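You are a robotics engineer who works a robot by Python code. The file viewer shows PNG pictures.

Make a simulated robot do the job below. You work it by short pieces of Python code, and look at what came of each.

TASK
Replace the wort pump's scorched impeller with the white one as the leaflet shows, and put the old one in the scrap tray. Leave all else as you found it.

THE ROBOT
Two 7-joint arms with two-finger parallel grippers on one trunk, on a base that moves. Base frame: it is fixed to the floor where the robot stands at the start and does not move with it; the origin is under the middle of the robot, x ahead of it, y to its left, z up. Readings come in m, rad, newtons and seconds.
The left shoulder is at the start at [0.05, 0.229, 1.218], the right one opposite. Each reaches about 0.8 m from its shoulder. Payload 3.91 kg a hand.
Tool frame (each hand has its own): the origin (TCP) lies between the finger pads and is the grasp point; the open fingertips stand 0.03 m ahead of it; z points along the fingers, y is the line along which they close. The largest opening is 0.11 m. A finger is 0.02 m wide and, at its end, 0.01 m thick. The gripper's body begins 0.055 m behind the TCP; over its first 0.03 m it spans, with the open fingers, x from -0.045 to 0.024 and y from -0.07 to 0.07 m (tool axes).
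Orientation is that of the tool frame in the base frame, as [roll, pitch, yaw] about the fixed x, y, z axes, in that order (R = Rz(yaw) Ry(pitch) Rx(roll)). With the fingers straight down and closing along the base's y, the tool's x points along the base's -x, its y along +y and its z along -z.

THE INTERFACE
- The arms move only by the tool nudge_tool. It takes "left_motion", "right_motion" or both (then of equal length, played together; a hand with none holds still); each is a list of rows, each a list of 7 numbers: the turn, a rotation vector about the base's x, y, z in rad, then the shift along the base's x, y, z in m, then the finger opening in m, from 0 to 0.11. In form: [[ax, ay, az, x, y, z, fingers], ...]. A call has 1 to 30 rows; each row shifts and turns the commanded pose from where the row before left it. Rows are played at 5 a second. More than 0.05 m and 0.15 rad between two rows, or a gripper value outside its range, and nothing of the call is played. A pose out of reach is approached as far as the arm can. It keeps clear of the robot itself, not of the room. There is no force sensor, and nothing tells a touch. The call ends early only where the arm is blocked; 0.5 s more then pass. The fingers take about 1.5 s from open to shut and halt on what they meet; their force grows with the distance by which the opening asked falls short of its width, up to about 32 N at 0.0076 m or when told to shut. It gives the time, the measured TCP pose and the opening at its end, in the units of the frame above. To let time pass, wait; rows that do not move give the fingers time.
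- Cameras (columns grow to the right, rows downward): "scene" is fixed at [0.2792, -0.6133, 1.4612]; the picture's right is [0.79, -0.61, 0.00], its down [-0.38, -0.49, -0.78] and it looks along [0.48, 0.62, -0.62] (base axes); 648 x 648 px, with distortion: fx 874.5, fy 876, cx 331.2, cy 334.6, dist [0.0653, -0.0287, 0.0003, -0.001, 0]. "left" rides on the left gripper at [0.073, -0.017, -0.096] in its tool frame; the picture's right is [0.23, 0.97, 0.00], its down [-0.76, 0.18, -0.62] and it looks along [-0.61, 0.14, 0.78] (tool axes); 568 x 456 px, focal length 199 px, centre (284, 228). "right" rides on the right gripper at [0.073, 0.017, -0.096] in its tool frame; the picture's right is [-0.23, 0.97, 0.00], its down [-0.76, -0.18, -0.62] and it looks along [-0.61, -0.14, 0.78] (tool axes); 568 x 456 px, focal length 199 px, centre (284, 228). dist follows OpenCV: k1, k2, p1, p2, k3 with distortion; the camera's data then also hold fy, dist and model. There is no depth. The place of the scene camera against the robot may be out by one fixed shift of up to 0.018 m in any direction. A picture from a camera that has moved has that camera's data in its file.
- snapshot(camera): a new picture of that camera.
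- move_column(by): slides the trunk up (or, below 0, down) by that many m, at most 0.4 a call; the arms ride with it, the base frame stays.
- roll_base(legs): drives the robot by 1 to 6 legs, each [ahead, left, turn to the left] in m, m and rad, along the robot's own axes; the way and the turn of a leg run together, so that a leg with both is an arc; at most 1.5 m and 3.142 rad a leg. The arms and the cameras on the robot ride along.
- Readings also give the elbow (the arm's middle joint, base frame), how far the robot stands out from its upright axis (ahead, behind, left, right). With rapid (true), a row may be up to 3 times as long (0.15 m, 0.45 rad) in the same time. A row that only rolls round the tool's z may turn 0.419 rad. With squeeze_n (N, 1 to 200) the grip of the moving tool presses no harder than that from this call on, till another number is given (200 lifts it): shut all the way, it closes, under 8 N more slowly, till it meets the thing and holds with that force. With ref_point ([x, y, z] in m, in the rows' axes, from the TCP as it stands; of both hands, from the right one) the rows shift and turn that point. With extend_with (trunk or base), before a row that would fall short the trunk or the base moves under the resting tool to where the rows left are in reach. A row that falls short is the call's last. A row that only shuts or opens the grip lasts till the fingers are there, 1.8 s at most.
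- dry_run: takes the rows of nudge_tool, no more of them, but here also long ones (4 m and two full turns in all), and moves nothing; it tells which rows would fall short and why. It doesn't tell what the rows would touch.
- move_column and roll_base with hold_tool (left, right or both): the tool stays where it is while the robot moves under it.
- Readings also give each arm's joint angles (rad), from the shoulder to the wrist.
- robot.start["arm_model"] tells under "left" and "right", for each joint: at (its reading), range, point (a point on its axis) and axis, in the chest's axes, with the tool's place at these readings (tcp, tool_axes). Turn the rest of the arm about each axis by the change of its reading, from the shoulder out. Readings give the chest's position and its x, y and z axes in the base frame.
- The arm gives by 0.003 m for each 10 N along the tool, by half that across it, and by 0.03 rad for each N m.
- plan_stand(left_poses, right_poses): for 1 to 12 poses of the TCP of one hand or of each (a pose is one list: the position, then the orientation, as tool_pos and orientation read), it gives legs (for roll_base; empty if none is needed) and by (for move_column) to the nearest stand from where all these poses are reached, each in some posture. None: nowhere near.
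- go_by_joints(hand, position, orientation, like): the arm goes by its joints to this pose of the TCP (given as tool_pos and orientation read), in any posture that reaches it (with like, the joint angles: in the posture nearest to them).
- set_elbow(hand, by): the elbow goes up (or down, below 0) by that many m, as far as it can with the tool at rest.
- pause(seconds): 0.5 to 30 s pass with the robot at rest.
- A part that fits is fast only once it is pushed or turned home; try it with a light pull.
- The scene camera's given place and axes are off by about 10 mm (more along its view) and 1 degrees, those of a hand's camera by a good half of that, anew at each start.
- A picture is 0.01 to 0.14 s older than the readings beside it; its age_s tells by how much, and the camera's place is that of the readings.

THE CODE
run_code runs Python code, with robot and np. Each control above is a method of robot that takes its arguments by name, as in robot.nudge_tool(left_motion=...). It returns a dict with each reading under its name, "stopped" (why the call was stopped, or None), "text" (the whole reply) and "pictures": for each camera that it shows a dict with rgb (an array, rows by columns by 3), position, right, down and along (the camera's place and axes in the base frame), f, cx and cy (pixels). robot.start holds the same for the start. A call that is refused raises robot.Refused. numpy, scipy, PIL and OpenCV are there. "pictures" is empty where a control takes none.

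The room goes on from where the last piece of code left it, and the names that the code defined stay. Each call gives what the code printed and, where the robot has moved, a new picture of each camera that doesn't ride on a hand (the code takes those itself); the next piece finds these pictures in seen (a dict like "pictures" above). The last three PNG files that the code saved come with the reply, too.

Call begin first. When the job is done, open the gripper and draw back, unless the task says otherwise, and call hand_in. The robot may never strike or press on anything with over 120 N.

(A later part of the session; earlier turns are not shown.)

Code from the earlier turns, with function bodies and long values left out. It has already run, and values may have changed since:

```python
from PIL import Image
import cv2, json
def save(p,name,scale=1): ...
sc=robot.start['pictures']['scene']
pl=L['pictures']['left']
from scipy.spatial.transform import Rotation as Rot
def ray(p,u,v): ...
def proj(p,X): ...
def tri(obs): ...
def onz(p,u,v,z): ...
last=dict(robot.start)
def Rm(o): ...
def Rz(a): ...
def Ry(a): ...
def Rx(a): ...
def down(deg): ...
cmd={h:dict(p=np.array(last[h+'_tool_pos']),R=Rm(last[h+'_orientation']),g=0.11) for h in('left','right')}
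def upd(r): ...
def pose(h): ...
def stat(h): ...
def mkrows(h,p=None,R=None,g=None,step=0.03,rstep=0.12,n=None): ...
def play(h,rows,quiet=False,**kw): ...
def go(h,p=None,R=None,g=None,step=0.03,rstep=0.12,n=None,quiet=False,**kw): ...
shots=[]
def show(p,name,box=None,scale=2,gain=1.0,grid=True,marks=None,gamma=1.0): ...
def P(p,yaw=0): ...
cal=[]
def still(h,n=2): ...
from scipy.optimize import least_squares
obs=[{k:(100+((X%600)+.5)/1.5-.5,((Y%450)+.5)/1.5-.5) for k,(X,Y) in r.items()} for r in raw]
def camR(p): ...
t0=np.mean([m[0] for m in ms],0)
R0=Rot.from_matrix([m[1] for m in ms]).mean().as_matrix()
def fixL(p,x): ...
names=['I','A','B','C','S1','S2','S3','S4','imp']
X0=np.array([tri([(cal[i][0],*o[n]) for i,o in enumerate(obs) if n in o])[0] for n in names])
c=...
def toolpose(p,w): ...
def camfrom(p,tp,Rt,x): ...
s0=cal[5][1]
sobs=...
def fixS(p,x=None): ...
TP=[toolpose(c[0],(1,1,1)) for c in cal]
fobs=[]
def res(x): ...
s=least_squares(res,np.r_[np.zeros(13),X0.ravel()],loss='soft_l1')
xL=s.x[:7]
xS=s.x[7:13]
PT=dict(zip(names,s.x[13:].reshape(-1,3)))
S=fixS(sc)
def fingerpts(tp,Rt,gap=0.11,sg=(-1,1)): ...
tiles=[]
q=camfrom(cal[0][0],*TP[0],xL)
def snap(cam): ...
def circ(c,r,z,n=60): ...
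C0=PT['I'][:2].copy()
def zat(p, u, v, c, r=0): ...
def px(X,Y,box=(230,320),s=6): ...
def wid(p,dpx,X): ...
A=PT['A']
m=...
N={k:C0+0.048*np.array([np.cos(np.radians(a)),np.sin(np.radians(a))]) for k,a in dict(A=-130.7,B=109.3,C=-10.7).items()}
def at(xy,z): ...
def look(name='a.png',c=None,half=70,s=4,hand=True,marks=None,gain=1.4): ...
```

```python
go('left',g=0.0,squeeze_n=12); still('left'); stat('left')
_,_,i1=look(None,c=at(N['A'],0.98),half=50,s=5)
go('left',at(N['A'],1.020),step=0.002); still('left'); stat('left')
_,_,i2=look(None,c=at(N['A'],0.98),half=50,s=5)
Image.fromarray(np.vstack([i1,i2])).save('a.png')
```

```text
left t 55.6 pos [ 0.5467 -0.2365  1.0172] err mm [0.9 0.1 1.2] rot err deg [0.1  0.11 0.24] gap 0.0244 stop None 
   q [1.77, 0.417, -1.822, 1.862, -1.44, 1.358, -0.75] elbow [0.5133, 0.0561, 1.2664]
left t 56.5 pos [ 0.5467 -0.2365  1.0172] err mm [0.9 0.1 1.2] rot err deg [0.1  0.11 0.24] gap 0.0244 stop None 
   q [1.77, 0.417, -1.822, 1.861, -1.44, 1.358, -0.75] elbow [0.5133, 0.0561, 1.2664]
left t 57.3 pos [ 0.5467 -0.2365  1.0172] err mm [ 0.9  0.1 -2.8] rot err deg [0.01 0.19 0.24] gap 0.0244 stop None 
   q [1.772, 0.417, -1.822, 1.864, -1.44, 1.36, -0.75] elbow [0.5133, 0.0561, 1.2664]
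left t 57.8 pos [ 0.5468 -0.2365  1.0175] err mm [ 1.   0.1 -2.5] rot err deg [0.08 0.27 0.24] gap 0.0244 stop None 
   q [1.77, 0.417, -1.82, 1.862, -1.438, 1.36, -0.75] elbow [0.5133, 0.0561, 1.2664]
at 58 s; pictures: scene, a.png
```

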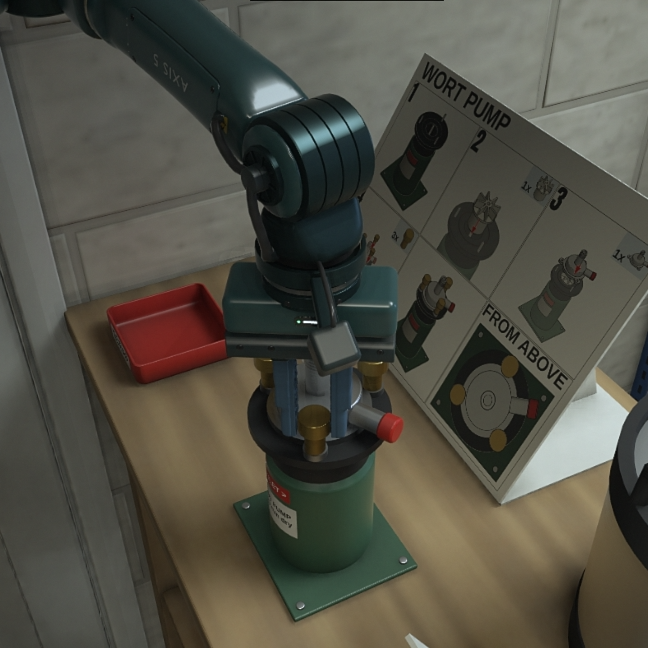

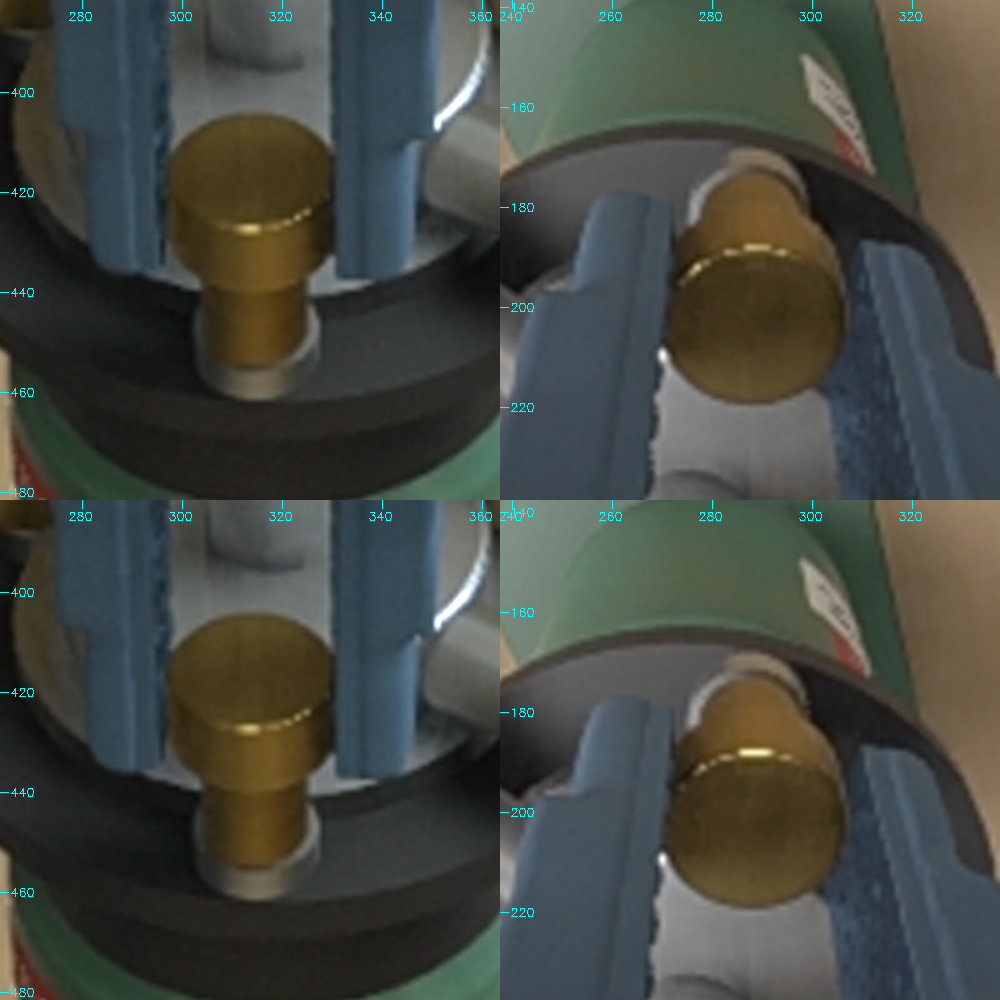

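```python
yawc=49.3
def turn(deg,dz=0.0,rate=0.2,quiet=False,**kw):
    global yawc
    n=max(1,int(np.ceil(abs(np.radians(deg))/rate)))
    rows=[[0,0,float(np.radians(deg)/n),0,0,float(dz/n),cmd['left']['g']] for i in range(n)]
    r=play('left',rows,quiet=quiet,**kw); yawc+=deg; return r
go('left',at(N['A'],1.017),step=0.002,squeeze_n=200); still('left',4); stat('left')
for i in range(2): turn(15,rate=0.1)
for i in range(3): turn(50,dz=0.0002,rate=0.15)
still('left')
_,_,i2=look(None,c=at(N['A'],0.98),half=50,s=5)
Image.fromarray(np.vstack([i1,i2])).save('a.png')
```

```text
left t 58.5 pos [ 0.5468 -0.2365  1.0176] err mm [1.  0.1 0.6] rot err deg [0.01 0.19 0.24] gap 0.0242 stop None 
   q [1.77, 0.419, -1.82, 1.862, -1.44, 1.36, -0.752] elbow [0.5133, 0.0561, 1.2664]
left t 59.4 pos [ 0.5468 -0.2365  1.0176] err mm [1.  0.1 0.6] rot err deg [0.01 0.19 0.24] gap 0.0242 stop None 
   q [1.77, 0.419, -1.82, 1.862, -1.44, 1.36, -0.752] elbow [0.5133, 0.0561, 1.2664]
left t 60.4 pos [ 0.5468 -0.2365  1.0176] err mm [1.  0.1 0.6] rot err deg [-0.12  0.16 -0.21] gap 0.0242 stop None 
   q [1.773, 0.419, -1.826, 1.862, -1.436, 1.354, -0.499] elbow [0.5149, 0.0564, 1.2699]
left t 61.3 pos [ 0.5472 -0.236   1.0159] err mm [ 1.4  0.6 -1.1] rot err deg [-0.04  0.1  -0.08] gap 0.0242 stop None 
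   q [1.778, 0.417, -1.831, 1.864, -1.433, 1.349, -0.236] elbow [0.5127, 0.0588, 1.2691]
left t 62.8 pos [ 0.5475 -0.2359  1.0159] err mm [ 1.7  0.7 -1.3] rot err deg [-0.26  0.05  0.05] gap 0.0242 stop None 
   q [1.796, 0.41, -1.866, 1.862, -1.426, 1.318, 0.639] elbow [0.5144, 0.0534, 1.2802]
left t 64.3 pos [ 0.5476 -0.2357  1.016 ] err mm [ 1.8  0.9 -1.4] rot err deg [-0.21 -0.05 -0.16] gap 0.0242 stop None 
   q [1.847, 0.396, -1.916, 1.864, -1.389, 1.276, 1.503] elbow [0.5119, 0.0508, 1.2889]
left t 65.9 pos [ 0.547  -0.237   1.0173] err mm [ 1.2 -0.4 -0.3] rot err deg [-0.01 -0.19 -0.2 ] gap 0.0242 stop None 
   q [1.888, 0.379, -1.97, 1.866, -1.36, 1.229, 2.368] elbow [0.51, 0.0464, 1.3049]
at 66 s; pictures: scene, a.png
```

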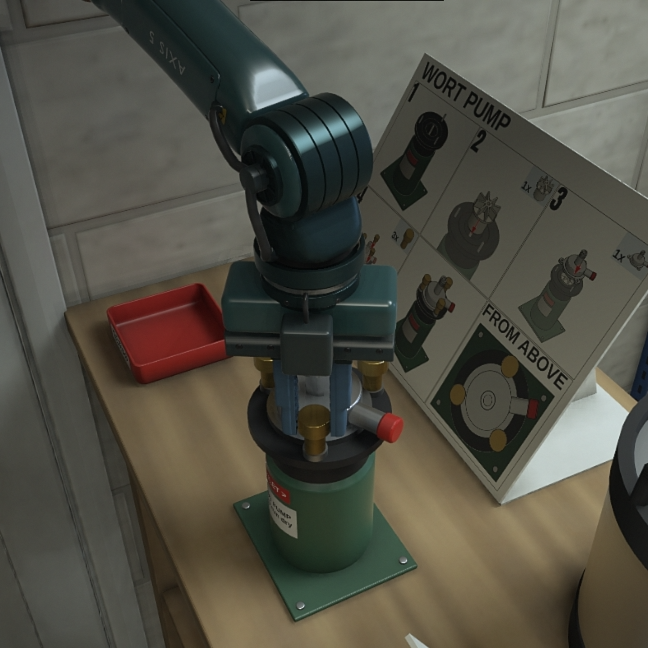

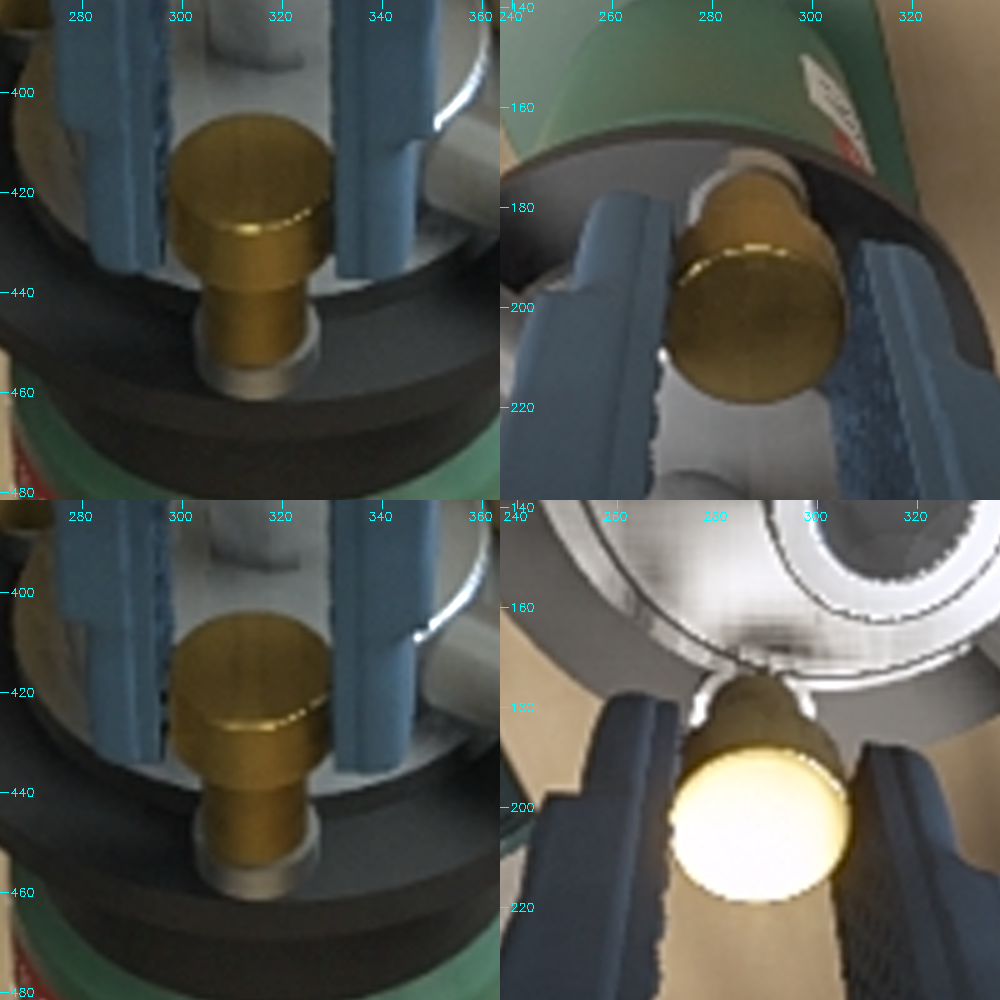

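```python
from scipy.ndimage import map_coordinates, gaussian_filter1d
def nut_top(S,xy,z0=0.997,rng=(-0.004,0.012)):
    # far edge of the head's top: brass -> not brass, going up in the picture
    im=S['rgb'].astype(float); ch=(im[...,0]-im[...,2])/(im.sum(2)+15)
    dh=np.array(xy)-S['position'][:2]; a0=np.arctan2(dh[1],dh[0])
    zs=np.arange(z0+rng[0],z0+rng[1],0.00005); prof=[]
    aa=a0+np.linspace(-0.6,0.6,15)
    for z in zs:
        uv=proj(S,np.stack([xy[0]+0.012*np.cos(aa),xy[1]+0.012*np.sin(aa),np.full(15,z)],1))
        prof.append(map_coordinates(ch,[uv[:,1],uv[:,0]],order=1).mean())
    g=gaussian_filter1d(np.array(prof),10,order=1,mode='nearest')
    return round(float(zs[np.argmin(g)]),5)
for p in shots:
    if p['cam']=='scene' and 'tp' in p: print(p['id'],nut_top(fixS(p),N['A']),end='; ')
print()
def pulltest(xy,d=0.004):
    z=cmd['left']['p'][2]; z0=nut_top(snap('scene'),xy)
    go('left',at(xy,z+d),step=0.002,quiet=True); still('left'); z1=nut_top(snap('scene'),xy,rng=(-0.004,0.018))
    print('nut top',z0,'pulled',z1,'hand z',last['left_tool_pos'][2],'cmd',round(z+d,4))
    free=z1-z0>0.0015
    if not free: go('left',at(xy,z),step=0.002,quiet=True)
    return free,z0
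print(pulltest(N['A'],0.003))
def stroke(xy,zg,y0=-70.7,y1=229.3,pitch=0.00125):
    go('left',g=0.034,quiet=True); still('left',1)
    go('left',at(xy,zg),quiet=True)
    turn(y0-yawc,rate=0.4,quiet=True); still('left',1)
    go('left',g=0.0,quiet=True); still('left',1)
    turn(y1-y0,dz=pitch*(y1-y0)/360,rate=0.25); still('left',1)
stroke(N['A'],1.017)
print(pulltest(N['A'],0.003))
_=look('a.png',c=at(N['A'],0.98),half=50,s=5)
```

```text
28 0.99745; 30 0.99745; 32 0.9974; 34 0.9974; 36 0.9977; 
nut top 0.99765 pulled 0.9977 hand z 1.0173 cmd 1.0206
(False, 0.99765)
left t 78.1 pos [ 0.5468 -0.2361  1.0176] err mm [ 1.   0.5 -0.4] rot err deg [-0.1  -0.11  0.38] gap 0.0237 stop None 
   q [1.888, 0.382, -1.963, 1.864, -1.354, 1.234, 2.374] elbow [0.5095, 0.0464, 1.3014]
nut top 0.99835 pulled 0.99835 hand z 1.0176 cmd 1.021
(False, 0.99835)
at 80 s; pictures: scene, a.png
```

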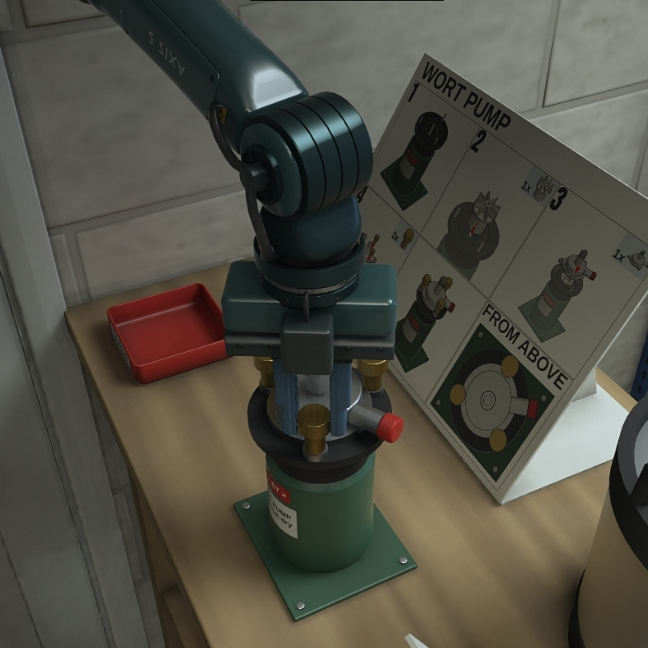

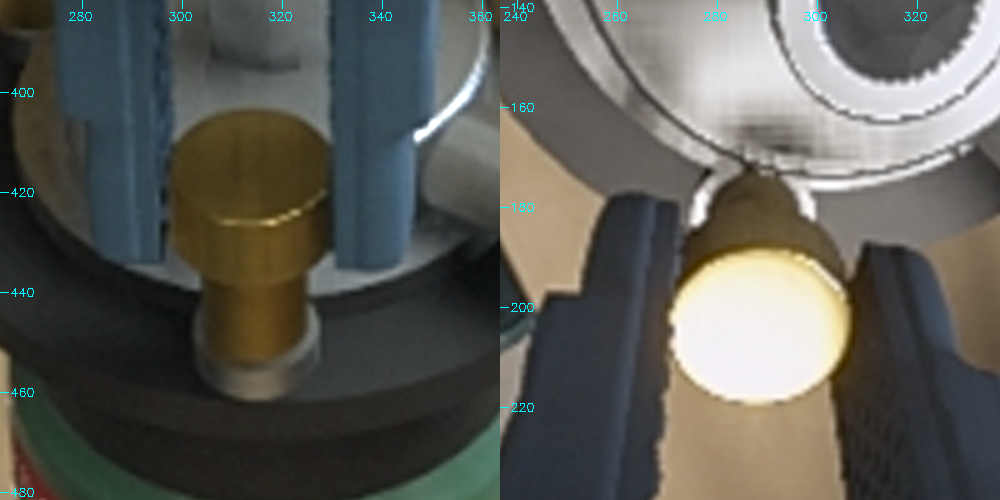

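```python
import time
tot=480; zt0=0.99835; t_=time.time()
for i in range(4):
    stroke(N['A'],1.017+(zt0-0.9974)-0.0005,pitch=0.001); tot+=300
    free,zt0=pulltest(N['A'],0.003); print(tot,free)
    if free: break
print(time.time()-t_)
_=look('a.png',c=at(N['A'],0.98),half=50,s=5)
```

```text
left t 90.2 pos [ 0.5455 -0.2363  1.0168] err mm [-0.3  0.3 -1.5] rot err deg [-0.11  0.14  0.38] gap 0.0238 stop None 
   q [1.897, 0.379, -1.97, 1.862, -1.342, 1.229, 2.367] elbow [0.509, 0.0461, 1.3016]
nut top 0.999 pulled 0.999 hand z 1.0168 cmd 1.0213
780 False
left t 102.7 pos [ 0.5458 -0.2347  1.0165] err mm [-0.   1.9 -2.4] rot err deg [ 0.06 -0.02  0.38] gap 0.0236 stop None 
   q [1.888, 0.38, -1.967, 1.862, -1.353, 1.232, 2.374] elbow [0.5085, 0.0458, 1.3017]
nut top 0.99965 pulled 0.99965 hand z 1.0165 cmd 1.0219
1080 False
left t 115.1 pos [ 0.5458 -0.2371  1.0165] err mm [-0.  -0.5 -3.1] rot err deg [ 0.11 -0.05  0.49] gap 0.024 stop None 
   q [1.885, 0.382, -1.958, 1.864, -1.358, 1.241, 2.375] elbow [0.5108, 0.0457, 1.299]
nut top 1.00035 pulled 1.0004 hand z 1.0165 cmd 1.0226
1380 False
left t 127.6 pos [ 0.5458 -0.2354  1.0158] err mm [-0.   1.2 -4.5] rot err deg [-0.02  0.06  0.78] gap 0.0234 stop None 
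   q [1.925, 0.368, -1.997, 1.864, -1.321, 1.208, 2.372] elbow [0.5096, 0.0452, 1.3052]
nut top 1.0004 pulled 1.00225 hand z 1.0195 cmd 1.0233
1680 True
50.33556318283081
at 129 s; pictures: scene, a.png
```

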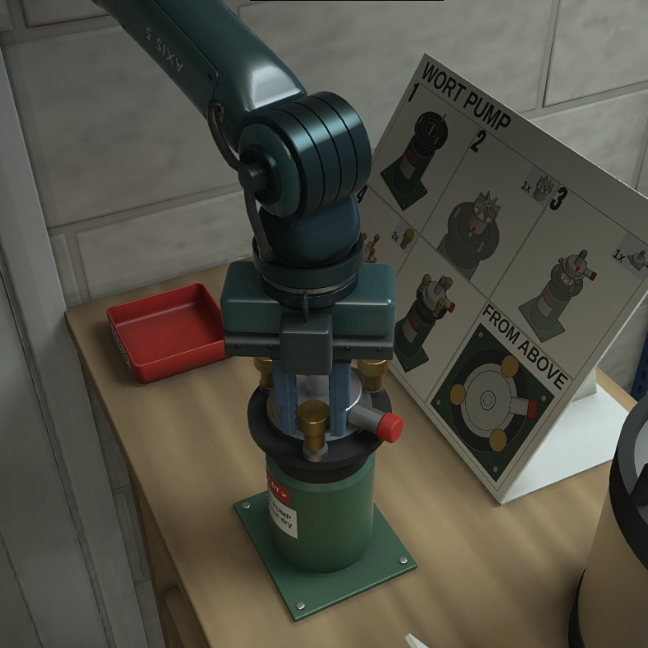

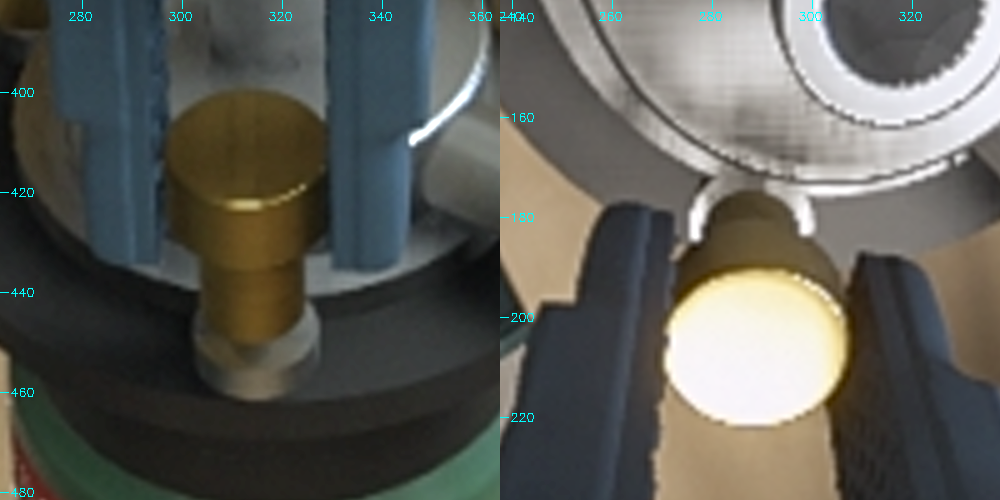

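```python
go('left',at(N['A'],1.032),step=0.003); still('left')
_,_,i1=look(None,c=at(N['A'],0.985),half=50,s=5)
go('left',at(N['A'],1.055),step=0.006); still('left'); stat('left')
Sx,Lx,i2=look(None,c=at(N['A'],0.995),half=50,s=5)
Image.fromarray(np.vstack([i1,i2])).save('a.png')
print(Lx['tp2'])
```

```text
left t 129.9 pos [ 0.5459 -0.2353  1.0279] err mm [ 0.1  1.3 -4.1] rot err deg [-0.1  -0.03  0.55] gap 0.0234 stop None 
   q [1.941, 0.375, -1.979, 1.866, -1.3, 1.229, 2.361] elbow [0.5046, 0.0446, 1.312]
left t 131.6 pos [ 0.5455 -0.2369  1.0504] err mm [-0.3 -0.3 -4.6] rot err deg [-0.1  -0.03  0.55] gap 0.0234 stop None 
   q [1.977, 0.386, -1.946, 1.862, -1.258, 1.272, 2.346] elbow [0.4976, 0.0483, 1.3237]
left t 132.0 pos [ 0.5456 -0.2369  1.0502] err mm [-0.2 -0.3 -4.8] rot err deg [-0.1  -0.03  0.55] gap 0.0234 stop None 
   q [1.977, 0.386, -1.946, 1.862, -1.258, 1.271, 2.346] elbow [0.4976, 0.0483, 1.3237]
[ 0.5456 -0.2373  1.0521]
at 132 s; pictures: scene, a.png
```

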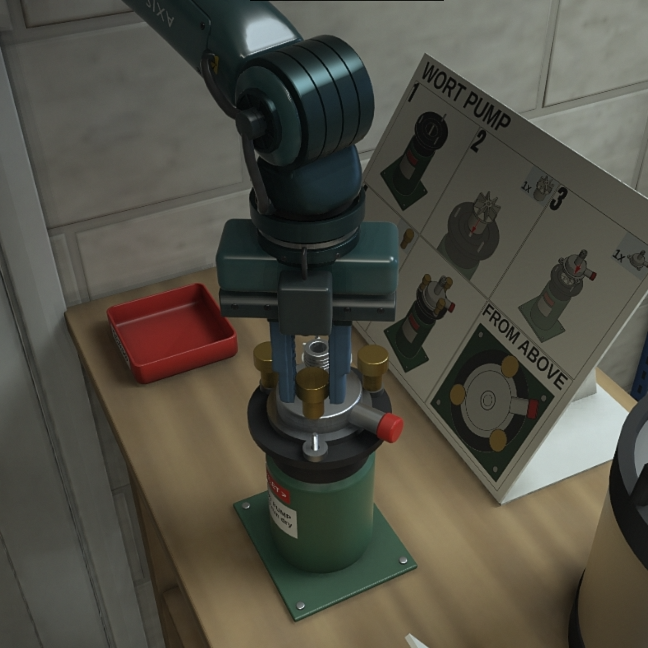

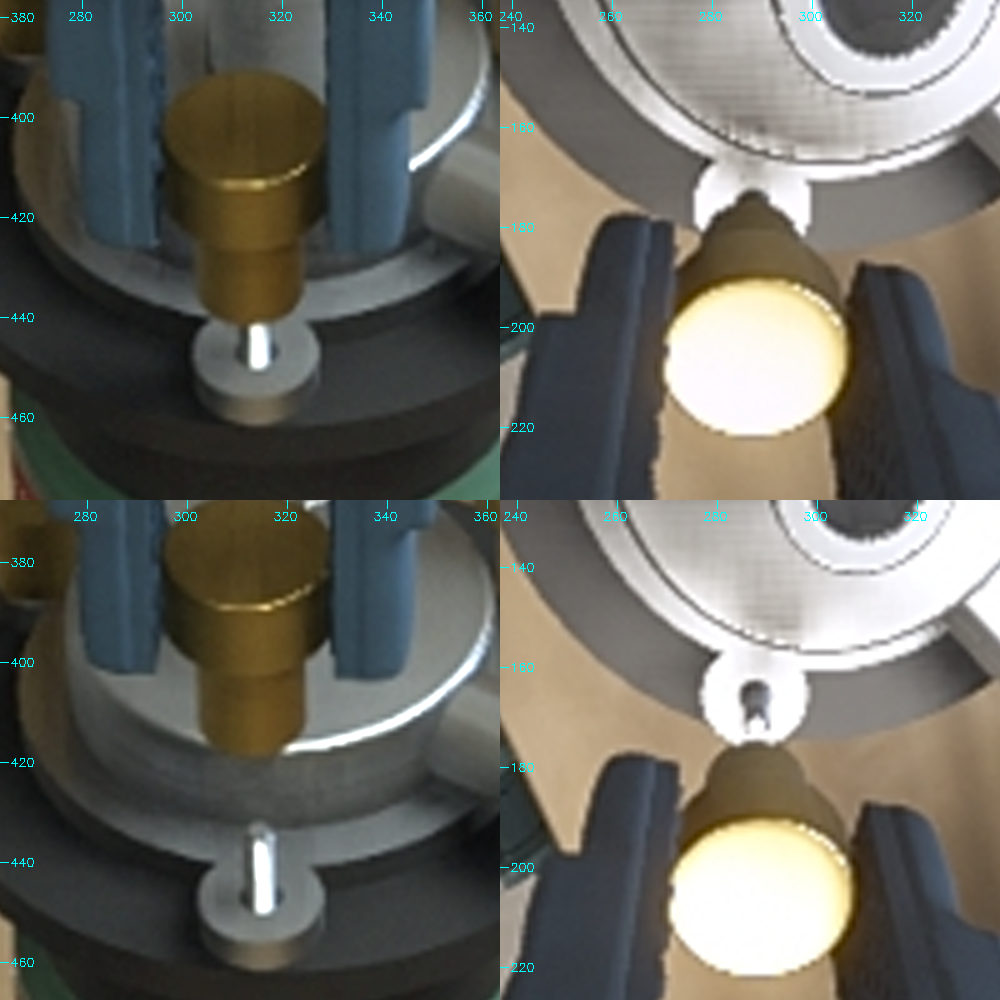

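```python
def meas(h='left'):
    r=robot.snapshot(camera=h); p=r['pictures'][h]
    Rt=camR(p)@R0.T; tp=p['position']-Rt@t0; a,b=pose(h)
    return (tp+a)/2, Rot.from_matrix([Rt,b]).mean().as_matrix()
def sync():
    p,R=meas(); print('sync mm',np.round((p-cmd['left']['p'])*1000,1),np.round(np.degrees(Rot.from_matrix(R@cmd['left']['R'].T).as_rotvec()),2)); cmd['left']['p']=p; cmd['left']['R']=R
sync()
go('left',at(N['A'],1.10),down(yawc),quiet=True)
turn(49.3-yawc,rate=0.3)
go('left',[0.57,-0.12,1.10])
go('left',[0.58,-0.03,1.08])
still('left'); Lx=snap('left'); show(Lx,'l.png')
```

```text
sync mm [-0.3 -1.  -4.3] [-0.08 -0.05  0.54]
left t 135.5 pos [ 0.5462 -0.2361  1.0988] err mm [ 0.4  0.5 -1.2] rot err deg [-0.13 -0.24 -0.11] gap 0.0234 stop None 
   q [1.81, 0.443, -1.606, 1.841, -1.349, 1.576, -0.766] elbow [0.5102, 0.0609, 1.2836]
left t 136.9 pos [ 0.5704 -0.1171  1.0999] err mm [ 0.4  2.9 -0.1] rot err deg [-0.13 -0.24 -0.22] gap 0.0234 stop None 
   q [1.796, 0.799, -1.599, 1.955, -1.379, 1.634, -1.004] elbow [0.4635, 0.1632, 1.2655]
left t 138.1 pos [ 0.5808 -0.0287  1.0797] err mm [ 0.8  1.3 -0.3] rot err deg [-0.25 -0.21 -0.22] gap 0.0234 stop None 
   q [1.789, 1.054, -1.644, 1.981, -1.428, 1.63, -1.236] elbow [0.4105, 0.2187, 1.2472]
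at 139 s; pictures: scene, l.png
```

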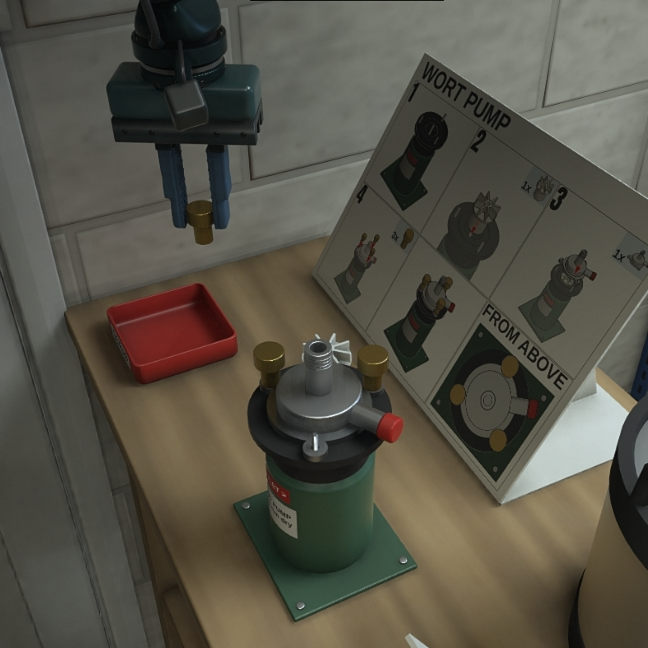

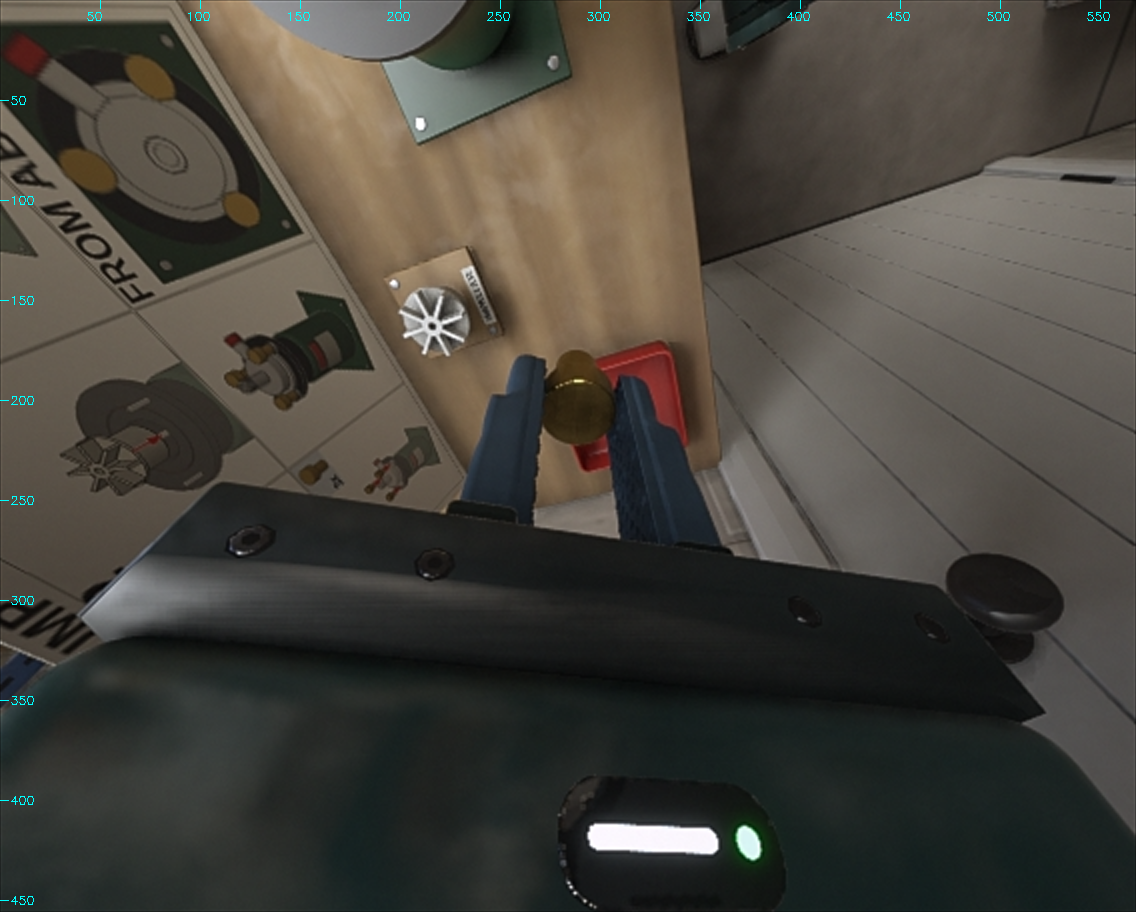

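```python
r=upd(robot.set_elbow(hand='left',by=0.17)); stat('left'); print(last['stands out'])
pl2=dict(pl); Rt=camR(pl)@R0.T; pl2=camfrom(pl,pl['position']-Rt@t0,Rt,xL)
print('knob',tri([(pl2,495,124),(Lx,503,295)]),'knob base',tri([(pl2,521,141),(Lx,503,320)]))
print('door floor line',onz(Lx,352,132,0),onz(Lx,490,86,0),onz(pl2,330,100,0),onz(pl2,378,0,0))
S=fixS(sc)
print('table corner',tri([(S,65,313),(pl2,375,161),(Lx,360,233)]))
print('imp',tri([(Lx,215.5,163)]+[(camfrom(cal[i][0],*TP[i],xL),*obs[i]['imp']) for i in range(12) if 'imp' in obs[i]]))
for n,uv in dict(b1=(234,123),b2=(252,167),b3=(193,139),leaf=(174,150),leaf2=(230,240),pl1=(209,72),pl2=(286,38),e1=(337,0),e2=(352,140)).items(): print(n,onz(Lx,*uv,0.80))
for n,uv in dict(t1=(108,308),t2=(201,283),t3=(236,333),t4=(140,362)).items(): print(n,onz(S,*uv,0.828))
```

```text
left t 140.3 pos [ 0.5795 -0.0286  1.0782] err mm [-0.5  1.4 -1.8] rot err deg [-0.04 -0.31 -0.22] gap 0.0234 stop None 
   q [2.477, 0.803, -2.548, 1.983, -1.094, 1.159, -1.384] elbow [0.3916, 0.1806, 1.3799]
[0.472, 0.295, 0.518, 0.567]
knob (array([0.4082, 0.2512, 1.0232]), [0.0012, 0.0012]) knob base (array([0.4179, 0.2775, 1.041 ]), [0.0006, 0.0006])
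door floor line [0.345  0.3135 0.    ] [-0.2989  0.4323  0.    ] [0.4748 0.2835 0.    ] [0.0892 0.3577 0.    ]
table corner (array([0.533 , 0.2613, 0.8014]), [0.0025, 0.0038, 0.0052])
imp (array([ 0.7033, -0.0414,  0.8531]), [0.0006, 0.001, 0.0003, 0.0009, 0.0008, 0.001, 0.0011, 0.0021, 0.0008])
b1 [ 0.6556 -0.0707  0.8   ]
b2 [0.6719 0.0069 0.8   ]
b3 [ 0.7346 -0.085   0.8   ]
leaf [ 0.7786 -0.0875  0.8   ]
leaf2 [0.8257 0.1357 0.8   ]
pl1 [ 0.6464 -0.1428  0.8   ]
pl2 [ 0.5292 -0.1206  0.8   ]
e1 [ 0.4564 -0.1205  0.8   ]
e2 [0.4887 0.0512 0.8   ]
t1 [0.5661 0.1998 0.828 ]
t2 [0.6777 0.1768 0.828 ]
t3 [0.6585 0.0682 0.828 ]
t4 [0.5494 0.0895 0.828 ]
at 140 s; pictures: scene
```

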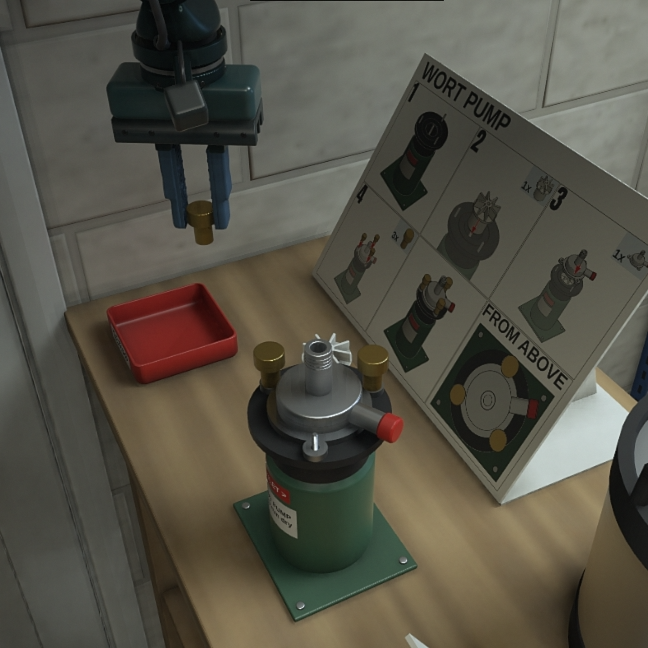

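```python
print('bench leg',onz(c if isinstance(c,dict) and 'rgb' in c else shots[2],125,207,0))
r=upd(robot.roll_base(legs=[[0.0,-0.10,0.0]],hold_tool='left')); print(r['text'])
sync()
Sx=snap('scene'); Lx=snap('left')
tp,Rt=meas()
m=proj(Sx,fingerpts(tp,Rt,0.0234)); c0=m.mean(0).astype(int)
i1=show(Sx,None,box=(c0[0]-50,c0[1]-60,c0[0]+50,c0[1]+40),scale=6,gain=1.8,marks=m)
i2=show(Lx,None,box=(170,10,370,210),scale=3,marks=proj(Lx,[PT[k] for k in('S2','S3','imp')]))
Image.fromarray(np.hstack([i1,i2])).save('a.png')
```

```text
bench leg [ 0.3375 -1.1032  0.    ]
time: 143.0
left_tool_pos: [0.5798, -0.0259, 1.0789]
left_orientation: [-3.137, 0.001, -2.283]
left_finger_gap: 0.0234
left_joint angles: [2.525, 1.096, -2.58, 1.89, -1.236, 1.351, -1.613]
left_elbow: [0.337, 0.1405, 1.3261]
right_tool_pos: [0.2061, -0.7086, 0.6199]
right_orientation: [3.139, -0.003, 3.022]
right_finger_gap: 0.1101
right_joint angles: [0.316, 1.145, -1.751, 1.717, -2.855, 0.572, -1.737]
right_elbow: [0.1585, -0.8501, 1.0741]
trunk travel left (down, up): [-0.433, 0.07]
robot x, y, heading: [0.1279, -0.3344, -0.121]
stands out: [0.472, 0.295, 0.572, 0.567]
chest position: [0.1276, -0.3383, 1.2123]
chest axes: [[0.9929, -0.1185, 0.0], [0.1185, 0.9929, -0.0002], [0.0001, 0.0002, 1.0]]
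sync mm [ 0.3  3.8 -1.1] [-0.09 -0.27 -0.07]
at 143 s; pictures: scene, a.png
```

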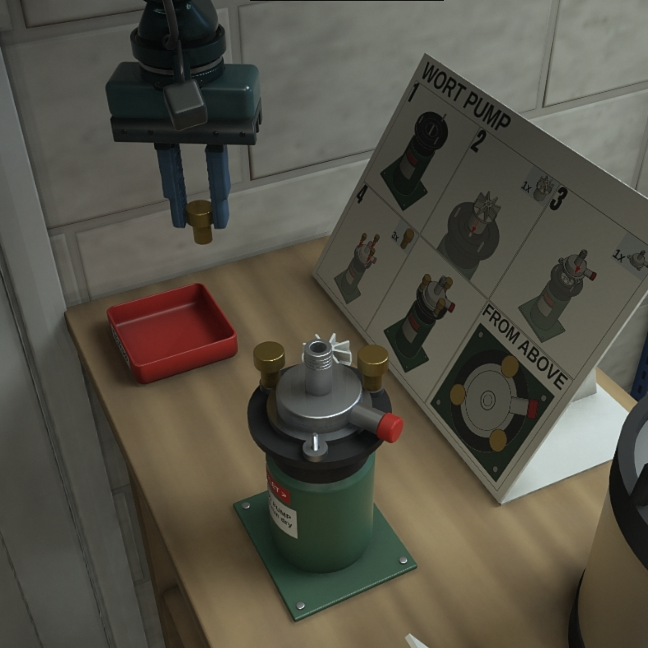

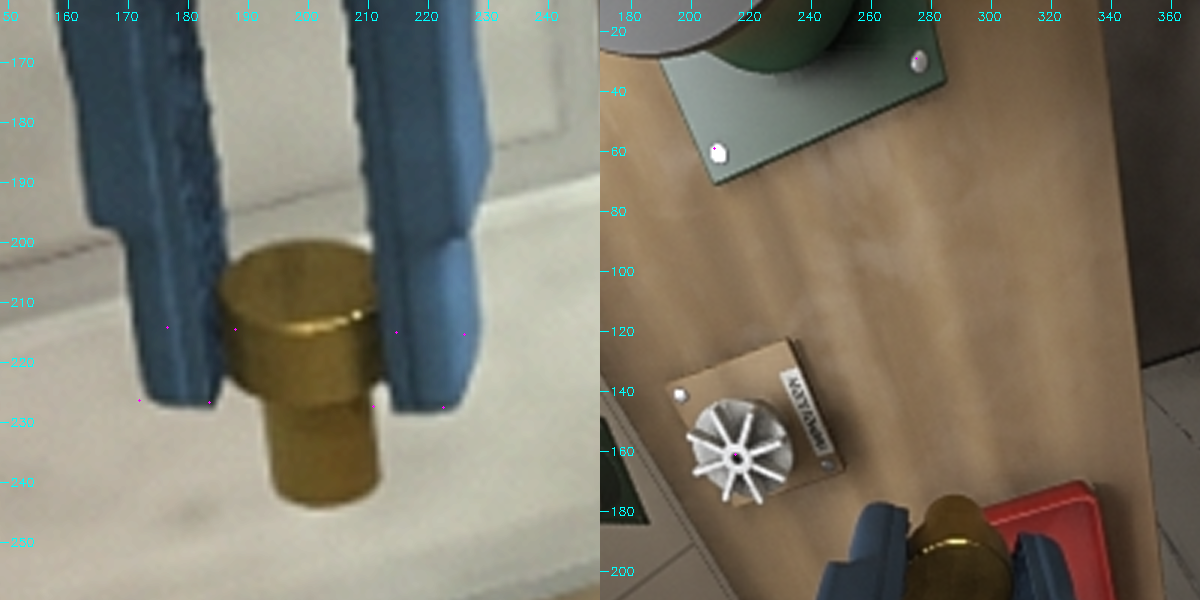

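```python
spot=dict(A=np.array([0.53,0.04]),B=np.array([0.58,0.04]),C=np.array([0.63,0.03]))
go('left',at(spot['A'],1.0),down(49.3))
go('left',at(spot['A'],0.88))
go('left',at(spot['A'],0.856),step=0.008); still('left'); sync()
look('a.png',c=at(spot['A'],0.82),half=50,s=5,marks=circ(spot['A'],0.0075,0.80,16))
for z in (0.853,0.851,0.849,0.8475,0.846):
    go('left',at(spot['A'],z),quiet=True); still('left',1); print(z,meas()[0])
_=look('b.png',c=at(spot['A'],0.82),half=50,s=5,marks=circ(spot['A'],0.0075,0.80,16))
```

```text
left t 144.3 pos [0.5294 0.0387 0.9987] err mm [-0.6 -1.3 -1.3] rot err deg [ 0.23  0.   -0.16] gap 0.0234 stop None 
   q [2.278, 1.531, -2.375, 2.009, -1.59, 1.473, -1.696] elbow [0.2697, 0.1891, 1.2162]
left t 146.3 pos [0.5303 0.038  0.8799] err mm [ 0.3 -2.  -0.1] rot err deg [ 0.07 -0.01 -0.16] gap 0.0234 stop None 
   q [1.836, 1.419, -2.32, 1.908, -1.703, 1.101, -1.658] elbow [0.3033, 0.179, 1.2082]
left t 147.3 pos [0.5299 0.0397 0.8552] err mm [-0.1 -0.3 -0.8] rot err deg [ 0.14  0.08 -0.16] gap 0.0234 stop None 
   q [1.778, 1.37, -2.354, 1.866, -1.714, 1.007, -1.642] elbow [0.3142, 0.1735, 1.2112]
sync mm [-0.7 -1.  -0.9] [ 0.14  0.1  -0.18]
0.853 [0.5303 0.0397 0.8541]
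0.851 [0.5306 0.0398 0.8506]
0.849 [0.5303 0.0404 0.8492]
0.8475 [0.5312 0.0405 0.8489]
0.846 [0.5301 0.039  0.8476]
at 152 s; pictures: scene, a.png, b.png
```

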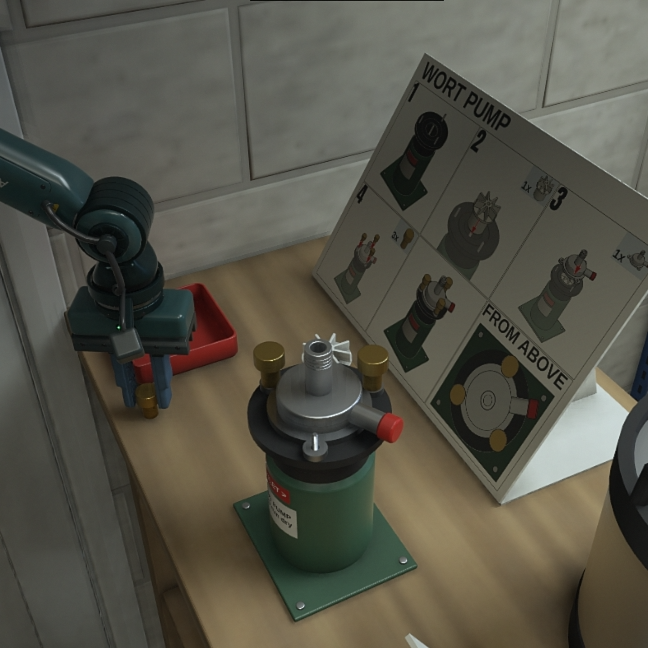

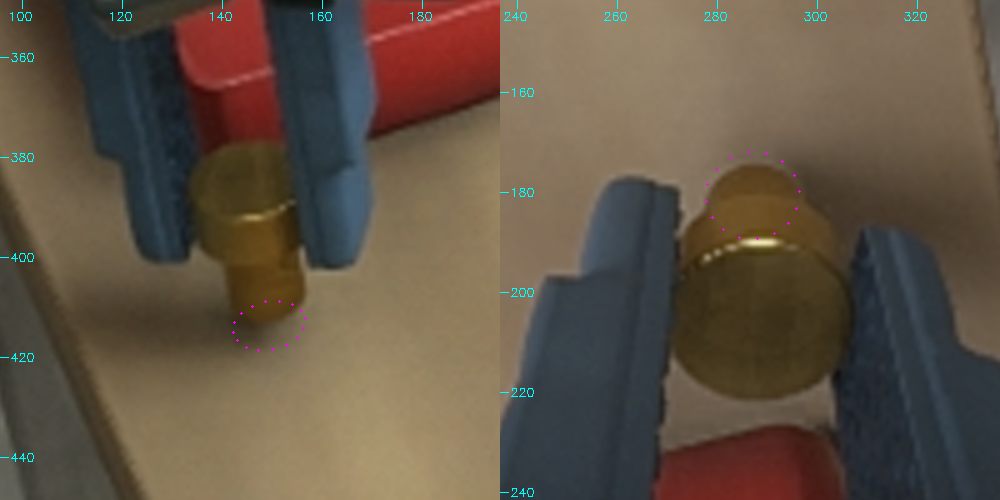

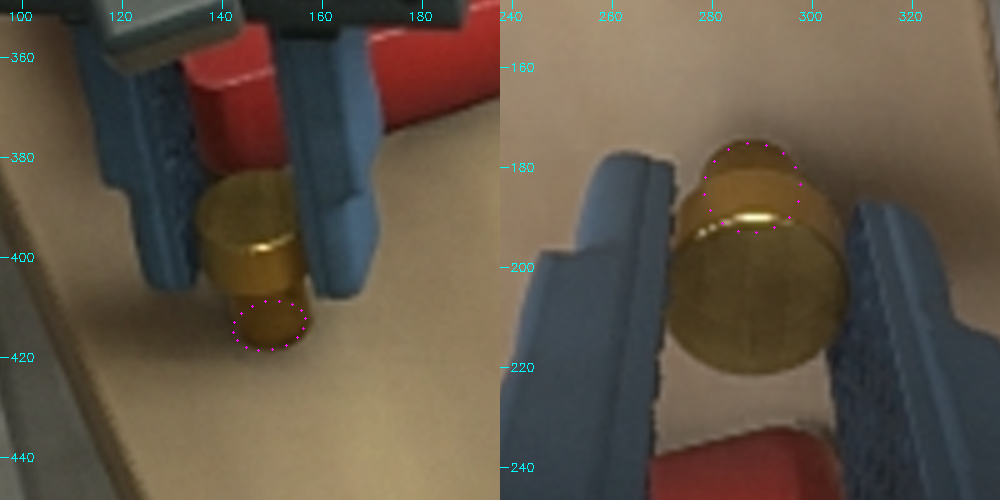

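```python
def shift(Sa,Sb,box):
    x0,y0,x1,y1=box
    g=lambda S:cv2.cvtColor(S['rgb'],cv2.COLOR_RGB2GRAY).astype(np.float32)
    a=g(Sa)[y0:y1,x0:x1]; b=g(Sb)
    W=np.float32([[1,0,x0],[0,1,y0]])
    try:
        cc,W=cv2.findTransformECC(a,b,W,cv2.MOTION_TRANSLATION,(3,100,1e-6),None,3)
    except cv2.error: return None
    return np.round([W[0,2]-x0,W[1,2]-y0,cc],2)
Sa=snap('scene')
go('left',at(spot['A'],0.845),quiet=True); still('left',1); print(meas()[0]); Sb=snap('scene')
print(shift(Sa,Sb,(135,380,162,422)))
go('left',at(spot['A'],0.8465),quiet=True)
go('left',g=0.04); still('left',1)
Sc=snap('scene');print(shift(Sb,Sc,(138,385,158,422)))
go('left',at(spot['A'],0.90),step=0.012); still('left',1); sync()
_=look('a.png',c=at(spot['A'],0.82),half=50,s=5,marks=circ(spot['A'],0.012,0.832,24))
```

```text
[0.5303 0.0393 0.848 ]
[ 0.19 -0.46  0.99]
left t 154.2 pos [0.5308 0.0392 0.8475] err mm [ 0.8 -0.8  1. ] rot err deg [ 0.   -0.02  0.02] gap 0.0396 stop None 
   q [1.763, 1.381, -2.323, 1.869, -1.716, 1.025, -1.649] elbow [0.3164, 0.1736, 1.1977]
[0.11 0.41 0.76]
left t 156.0 pos [0.5299 0.0395 0.9014] err mm [-0.1 -0.5  1.4] rot err deg [ 0.   -0.02  0.02] gap 0.0396 stop None 
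   q [1.861, 1.459, -2.253, 1.937, -1.688, 1.192, -1.674] elbow [0.2932, 0.18, 1.2013]
sync mm [ 0.3 -0.5  1.8] [-0.03 -0.03  0.01]
at 156 s; pictures: scene, a.png
```

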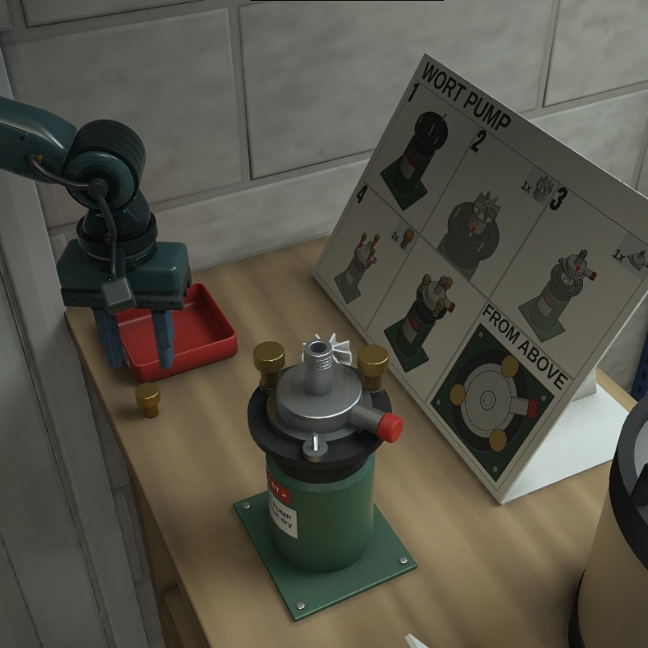

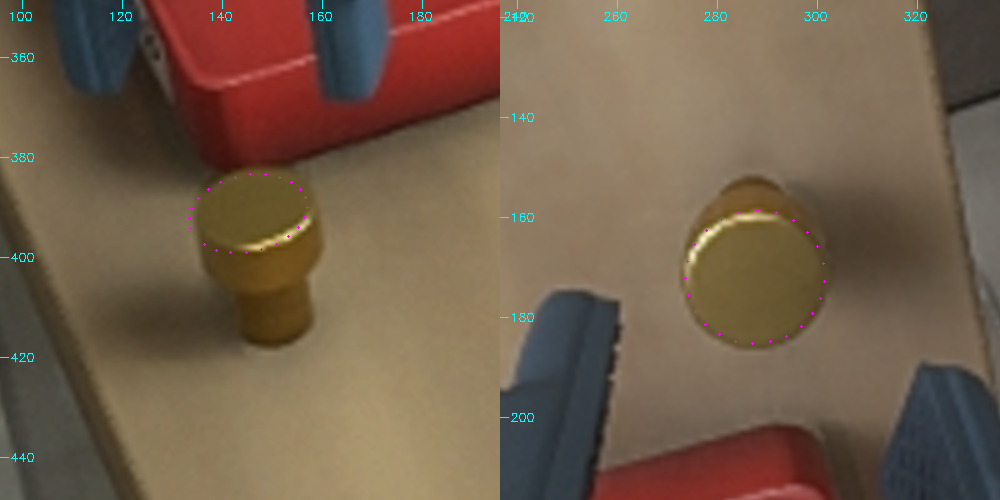

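```python
go('left',at(spot['A'],1.08),quiet=True)
go('left',at(N['B'],1.08),g=0.036); still('left',1); sync()
go('left',at(N['B'],1.035),down(yawc),step=0.015); still('left',1)
look('a.png',c=at(N['B'],0.99),half=50,s=5,marks=circ(N['B'],0.012,0.997,24))
go('left',at(N['B'],1.0168),step=0.007); still('left',1)
Sx,_,_=look('b.png',c=at(N['B'],0.99),half=50,s=5,marks=circ(N['B'],0.012,0.997,24))
print(nut_top(Sx,N['B']))
```

```text
left t 159.9 pos [ 0.5619 -0.1543  1.0803] err mm [0.6 0.6 0.3] rot err deg [0.03 0.   0.01] gap 0.0357 stop None 
   q [1.95, 0.969, -1.862, 1.998, -1.367, 1.51, -1.171] elbow [0.4116, 0.1027, 1.2831]
sync mm [ 0.7  0.5 -0.9] [-0.01 -0.04  0.07]
left t 161.1 pos [ 0.5629 -0.1538  1.035 ] err mm [ 1.6  1.1 -0. ] rot err deg [ 0.14  0.08 -0.16] gap 0.0357 stop None 
   q [1.901, 0.963, -1.937, 2.012, -1.44, 1.412, -1.159] elbow [0.4162, 0.1037, 1.2701]
left t 162.3 pos [ 0.5615 -0.1551  1.0159] err mm [ 0.2 -0.2 -0.9] rot err deg [ 0.14  0.08 -0.16] gap 0.0357 stop None 
   q [1.862, 0.962, -1.951, 2.018, -1.478, 1.377, -1.148] elbow [0.4185, 0.1023, 1.2614]
0.99785
at 163 s; pictures: scene, a.png, b.png
```

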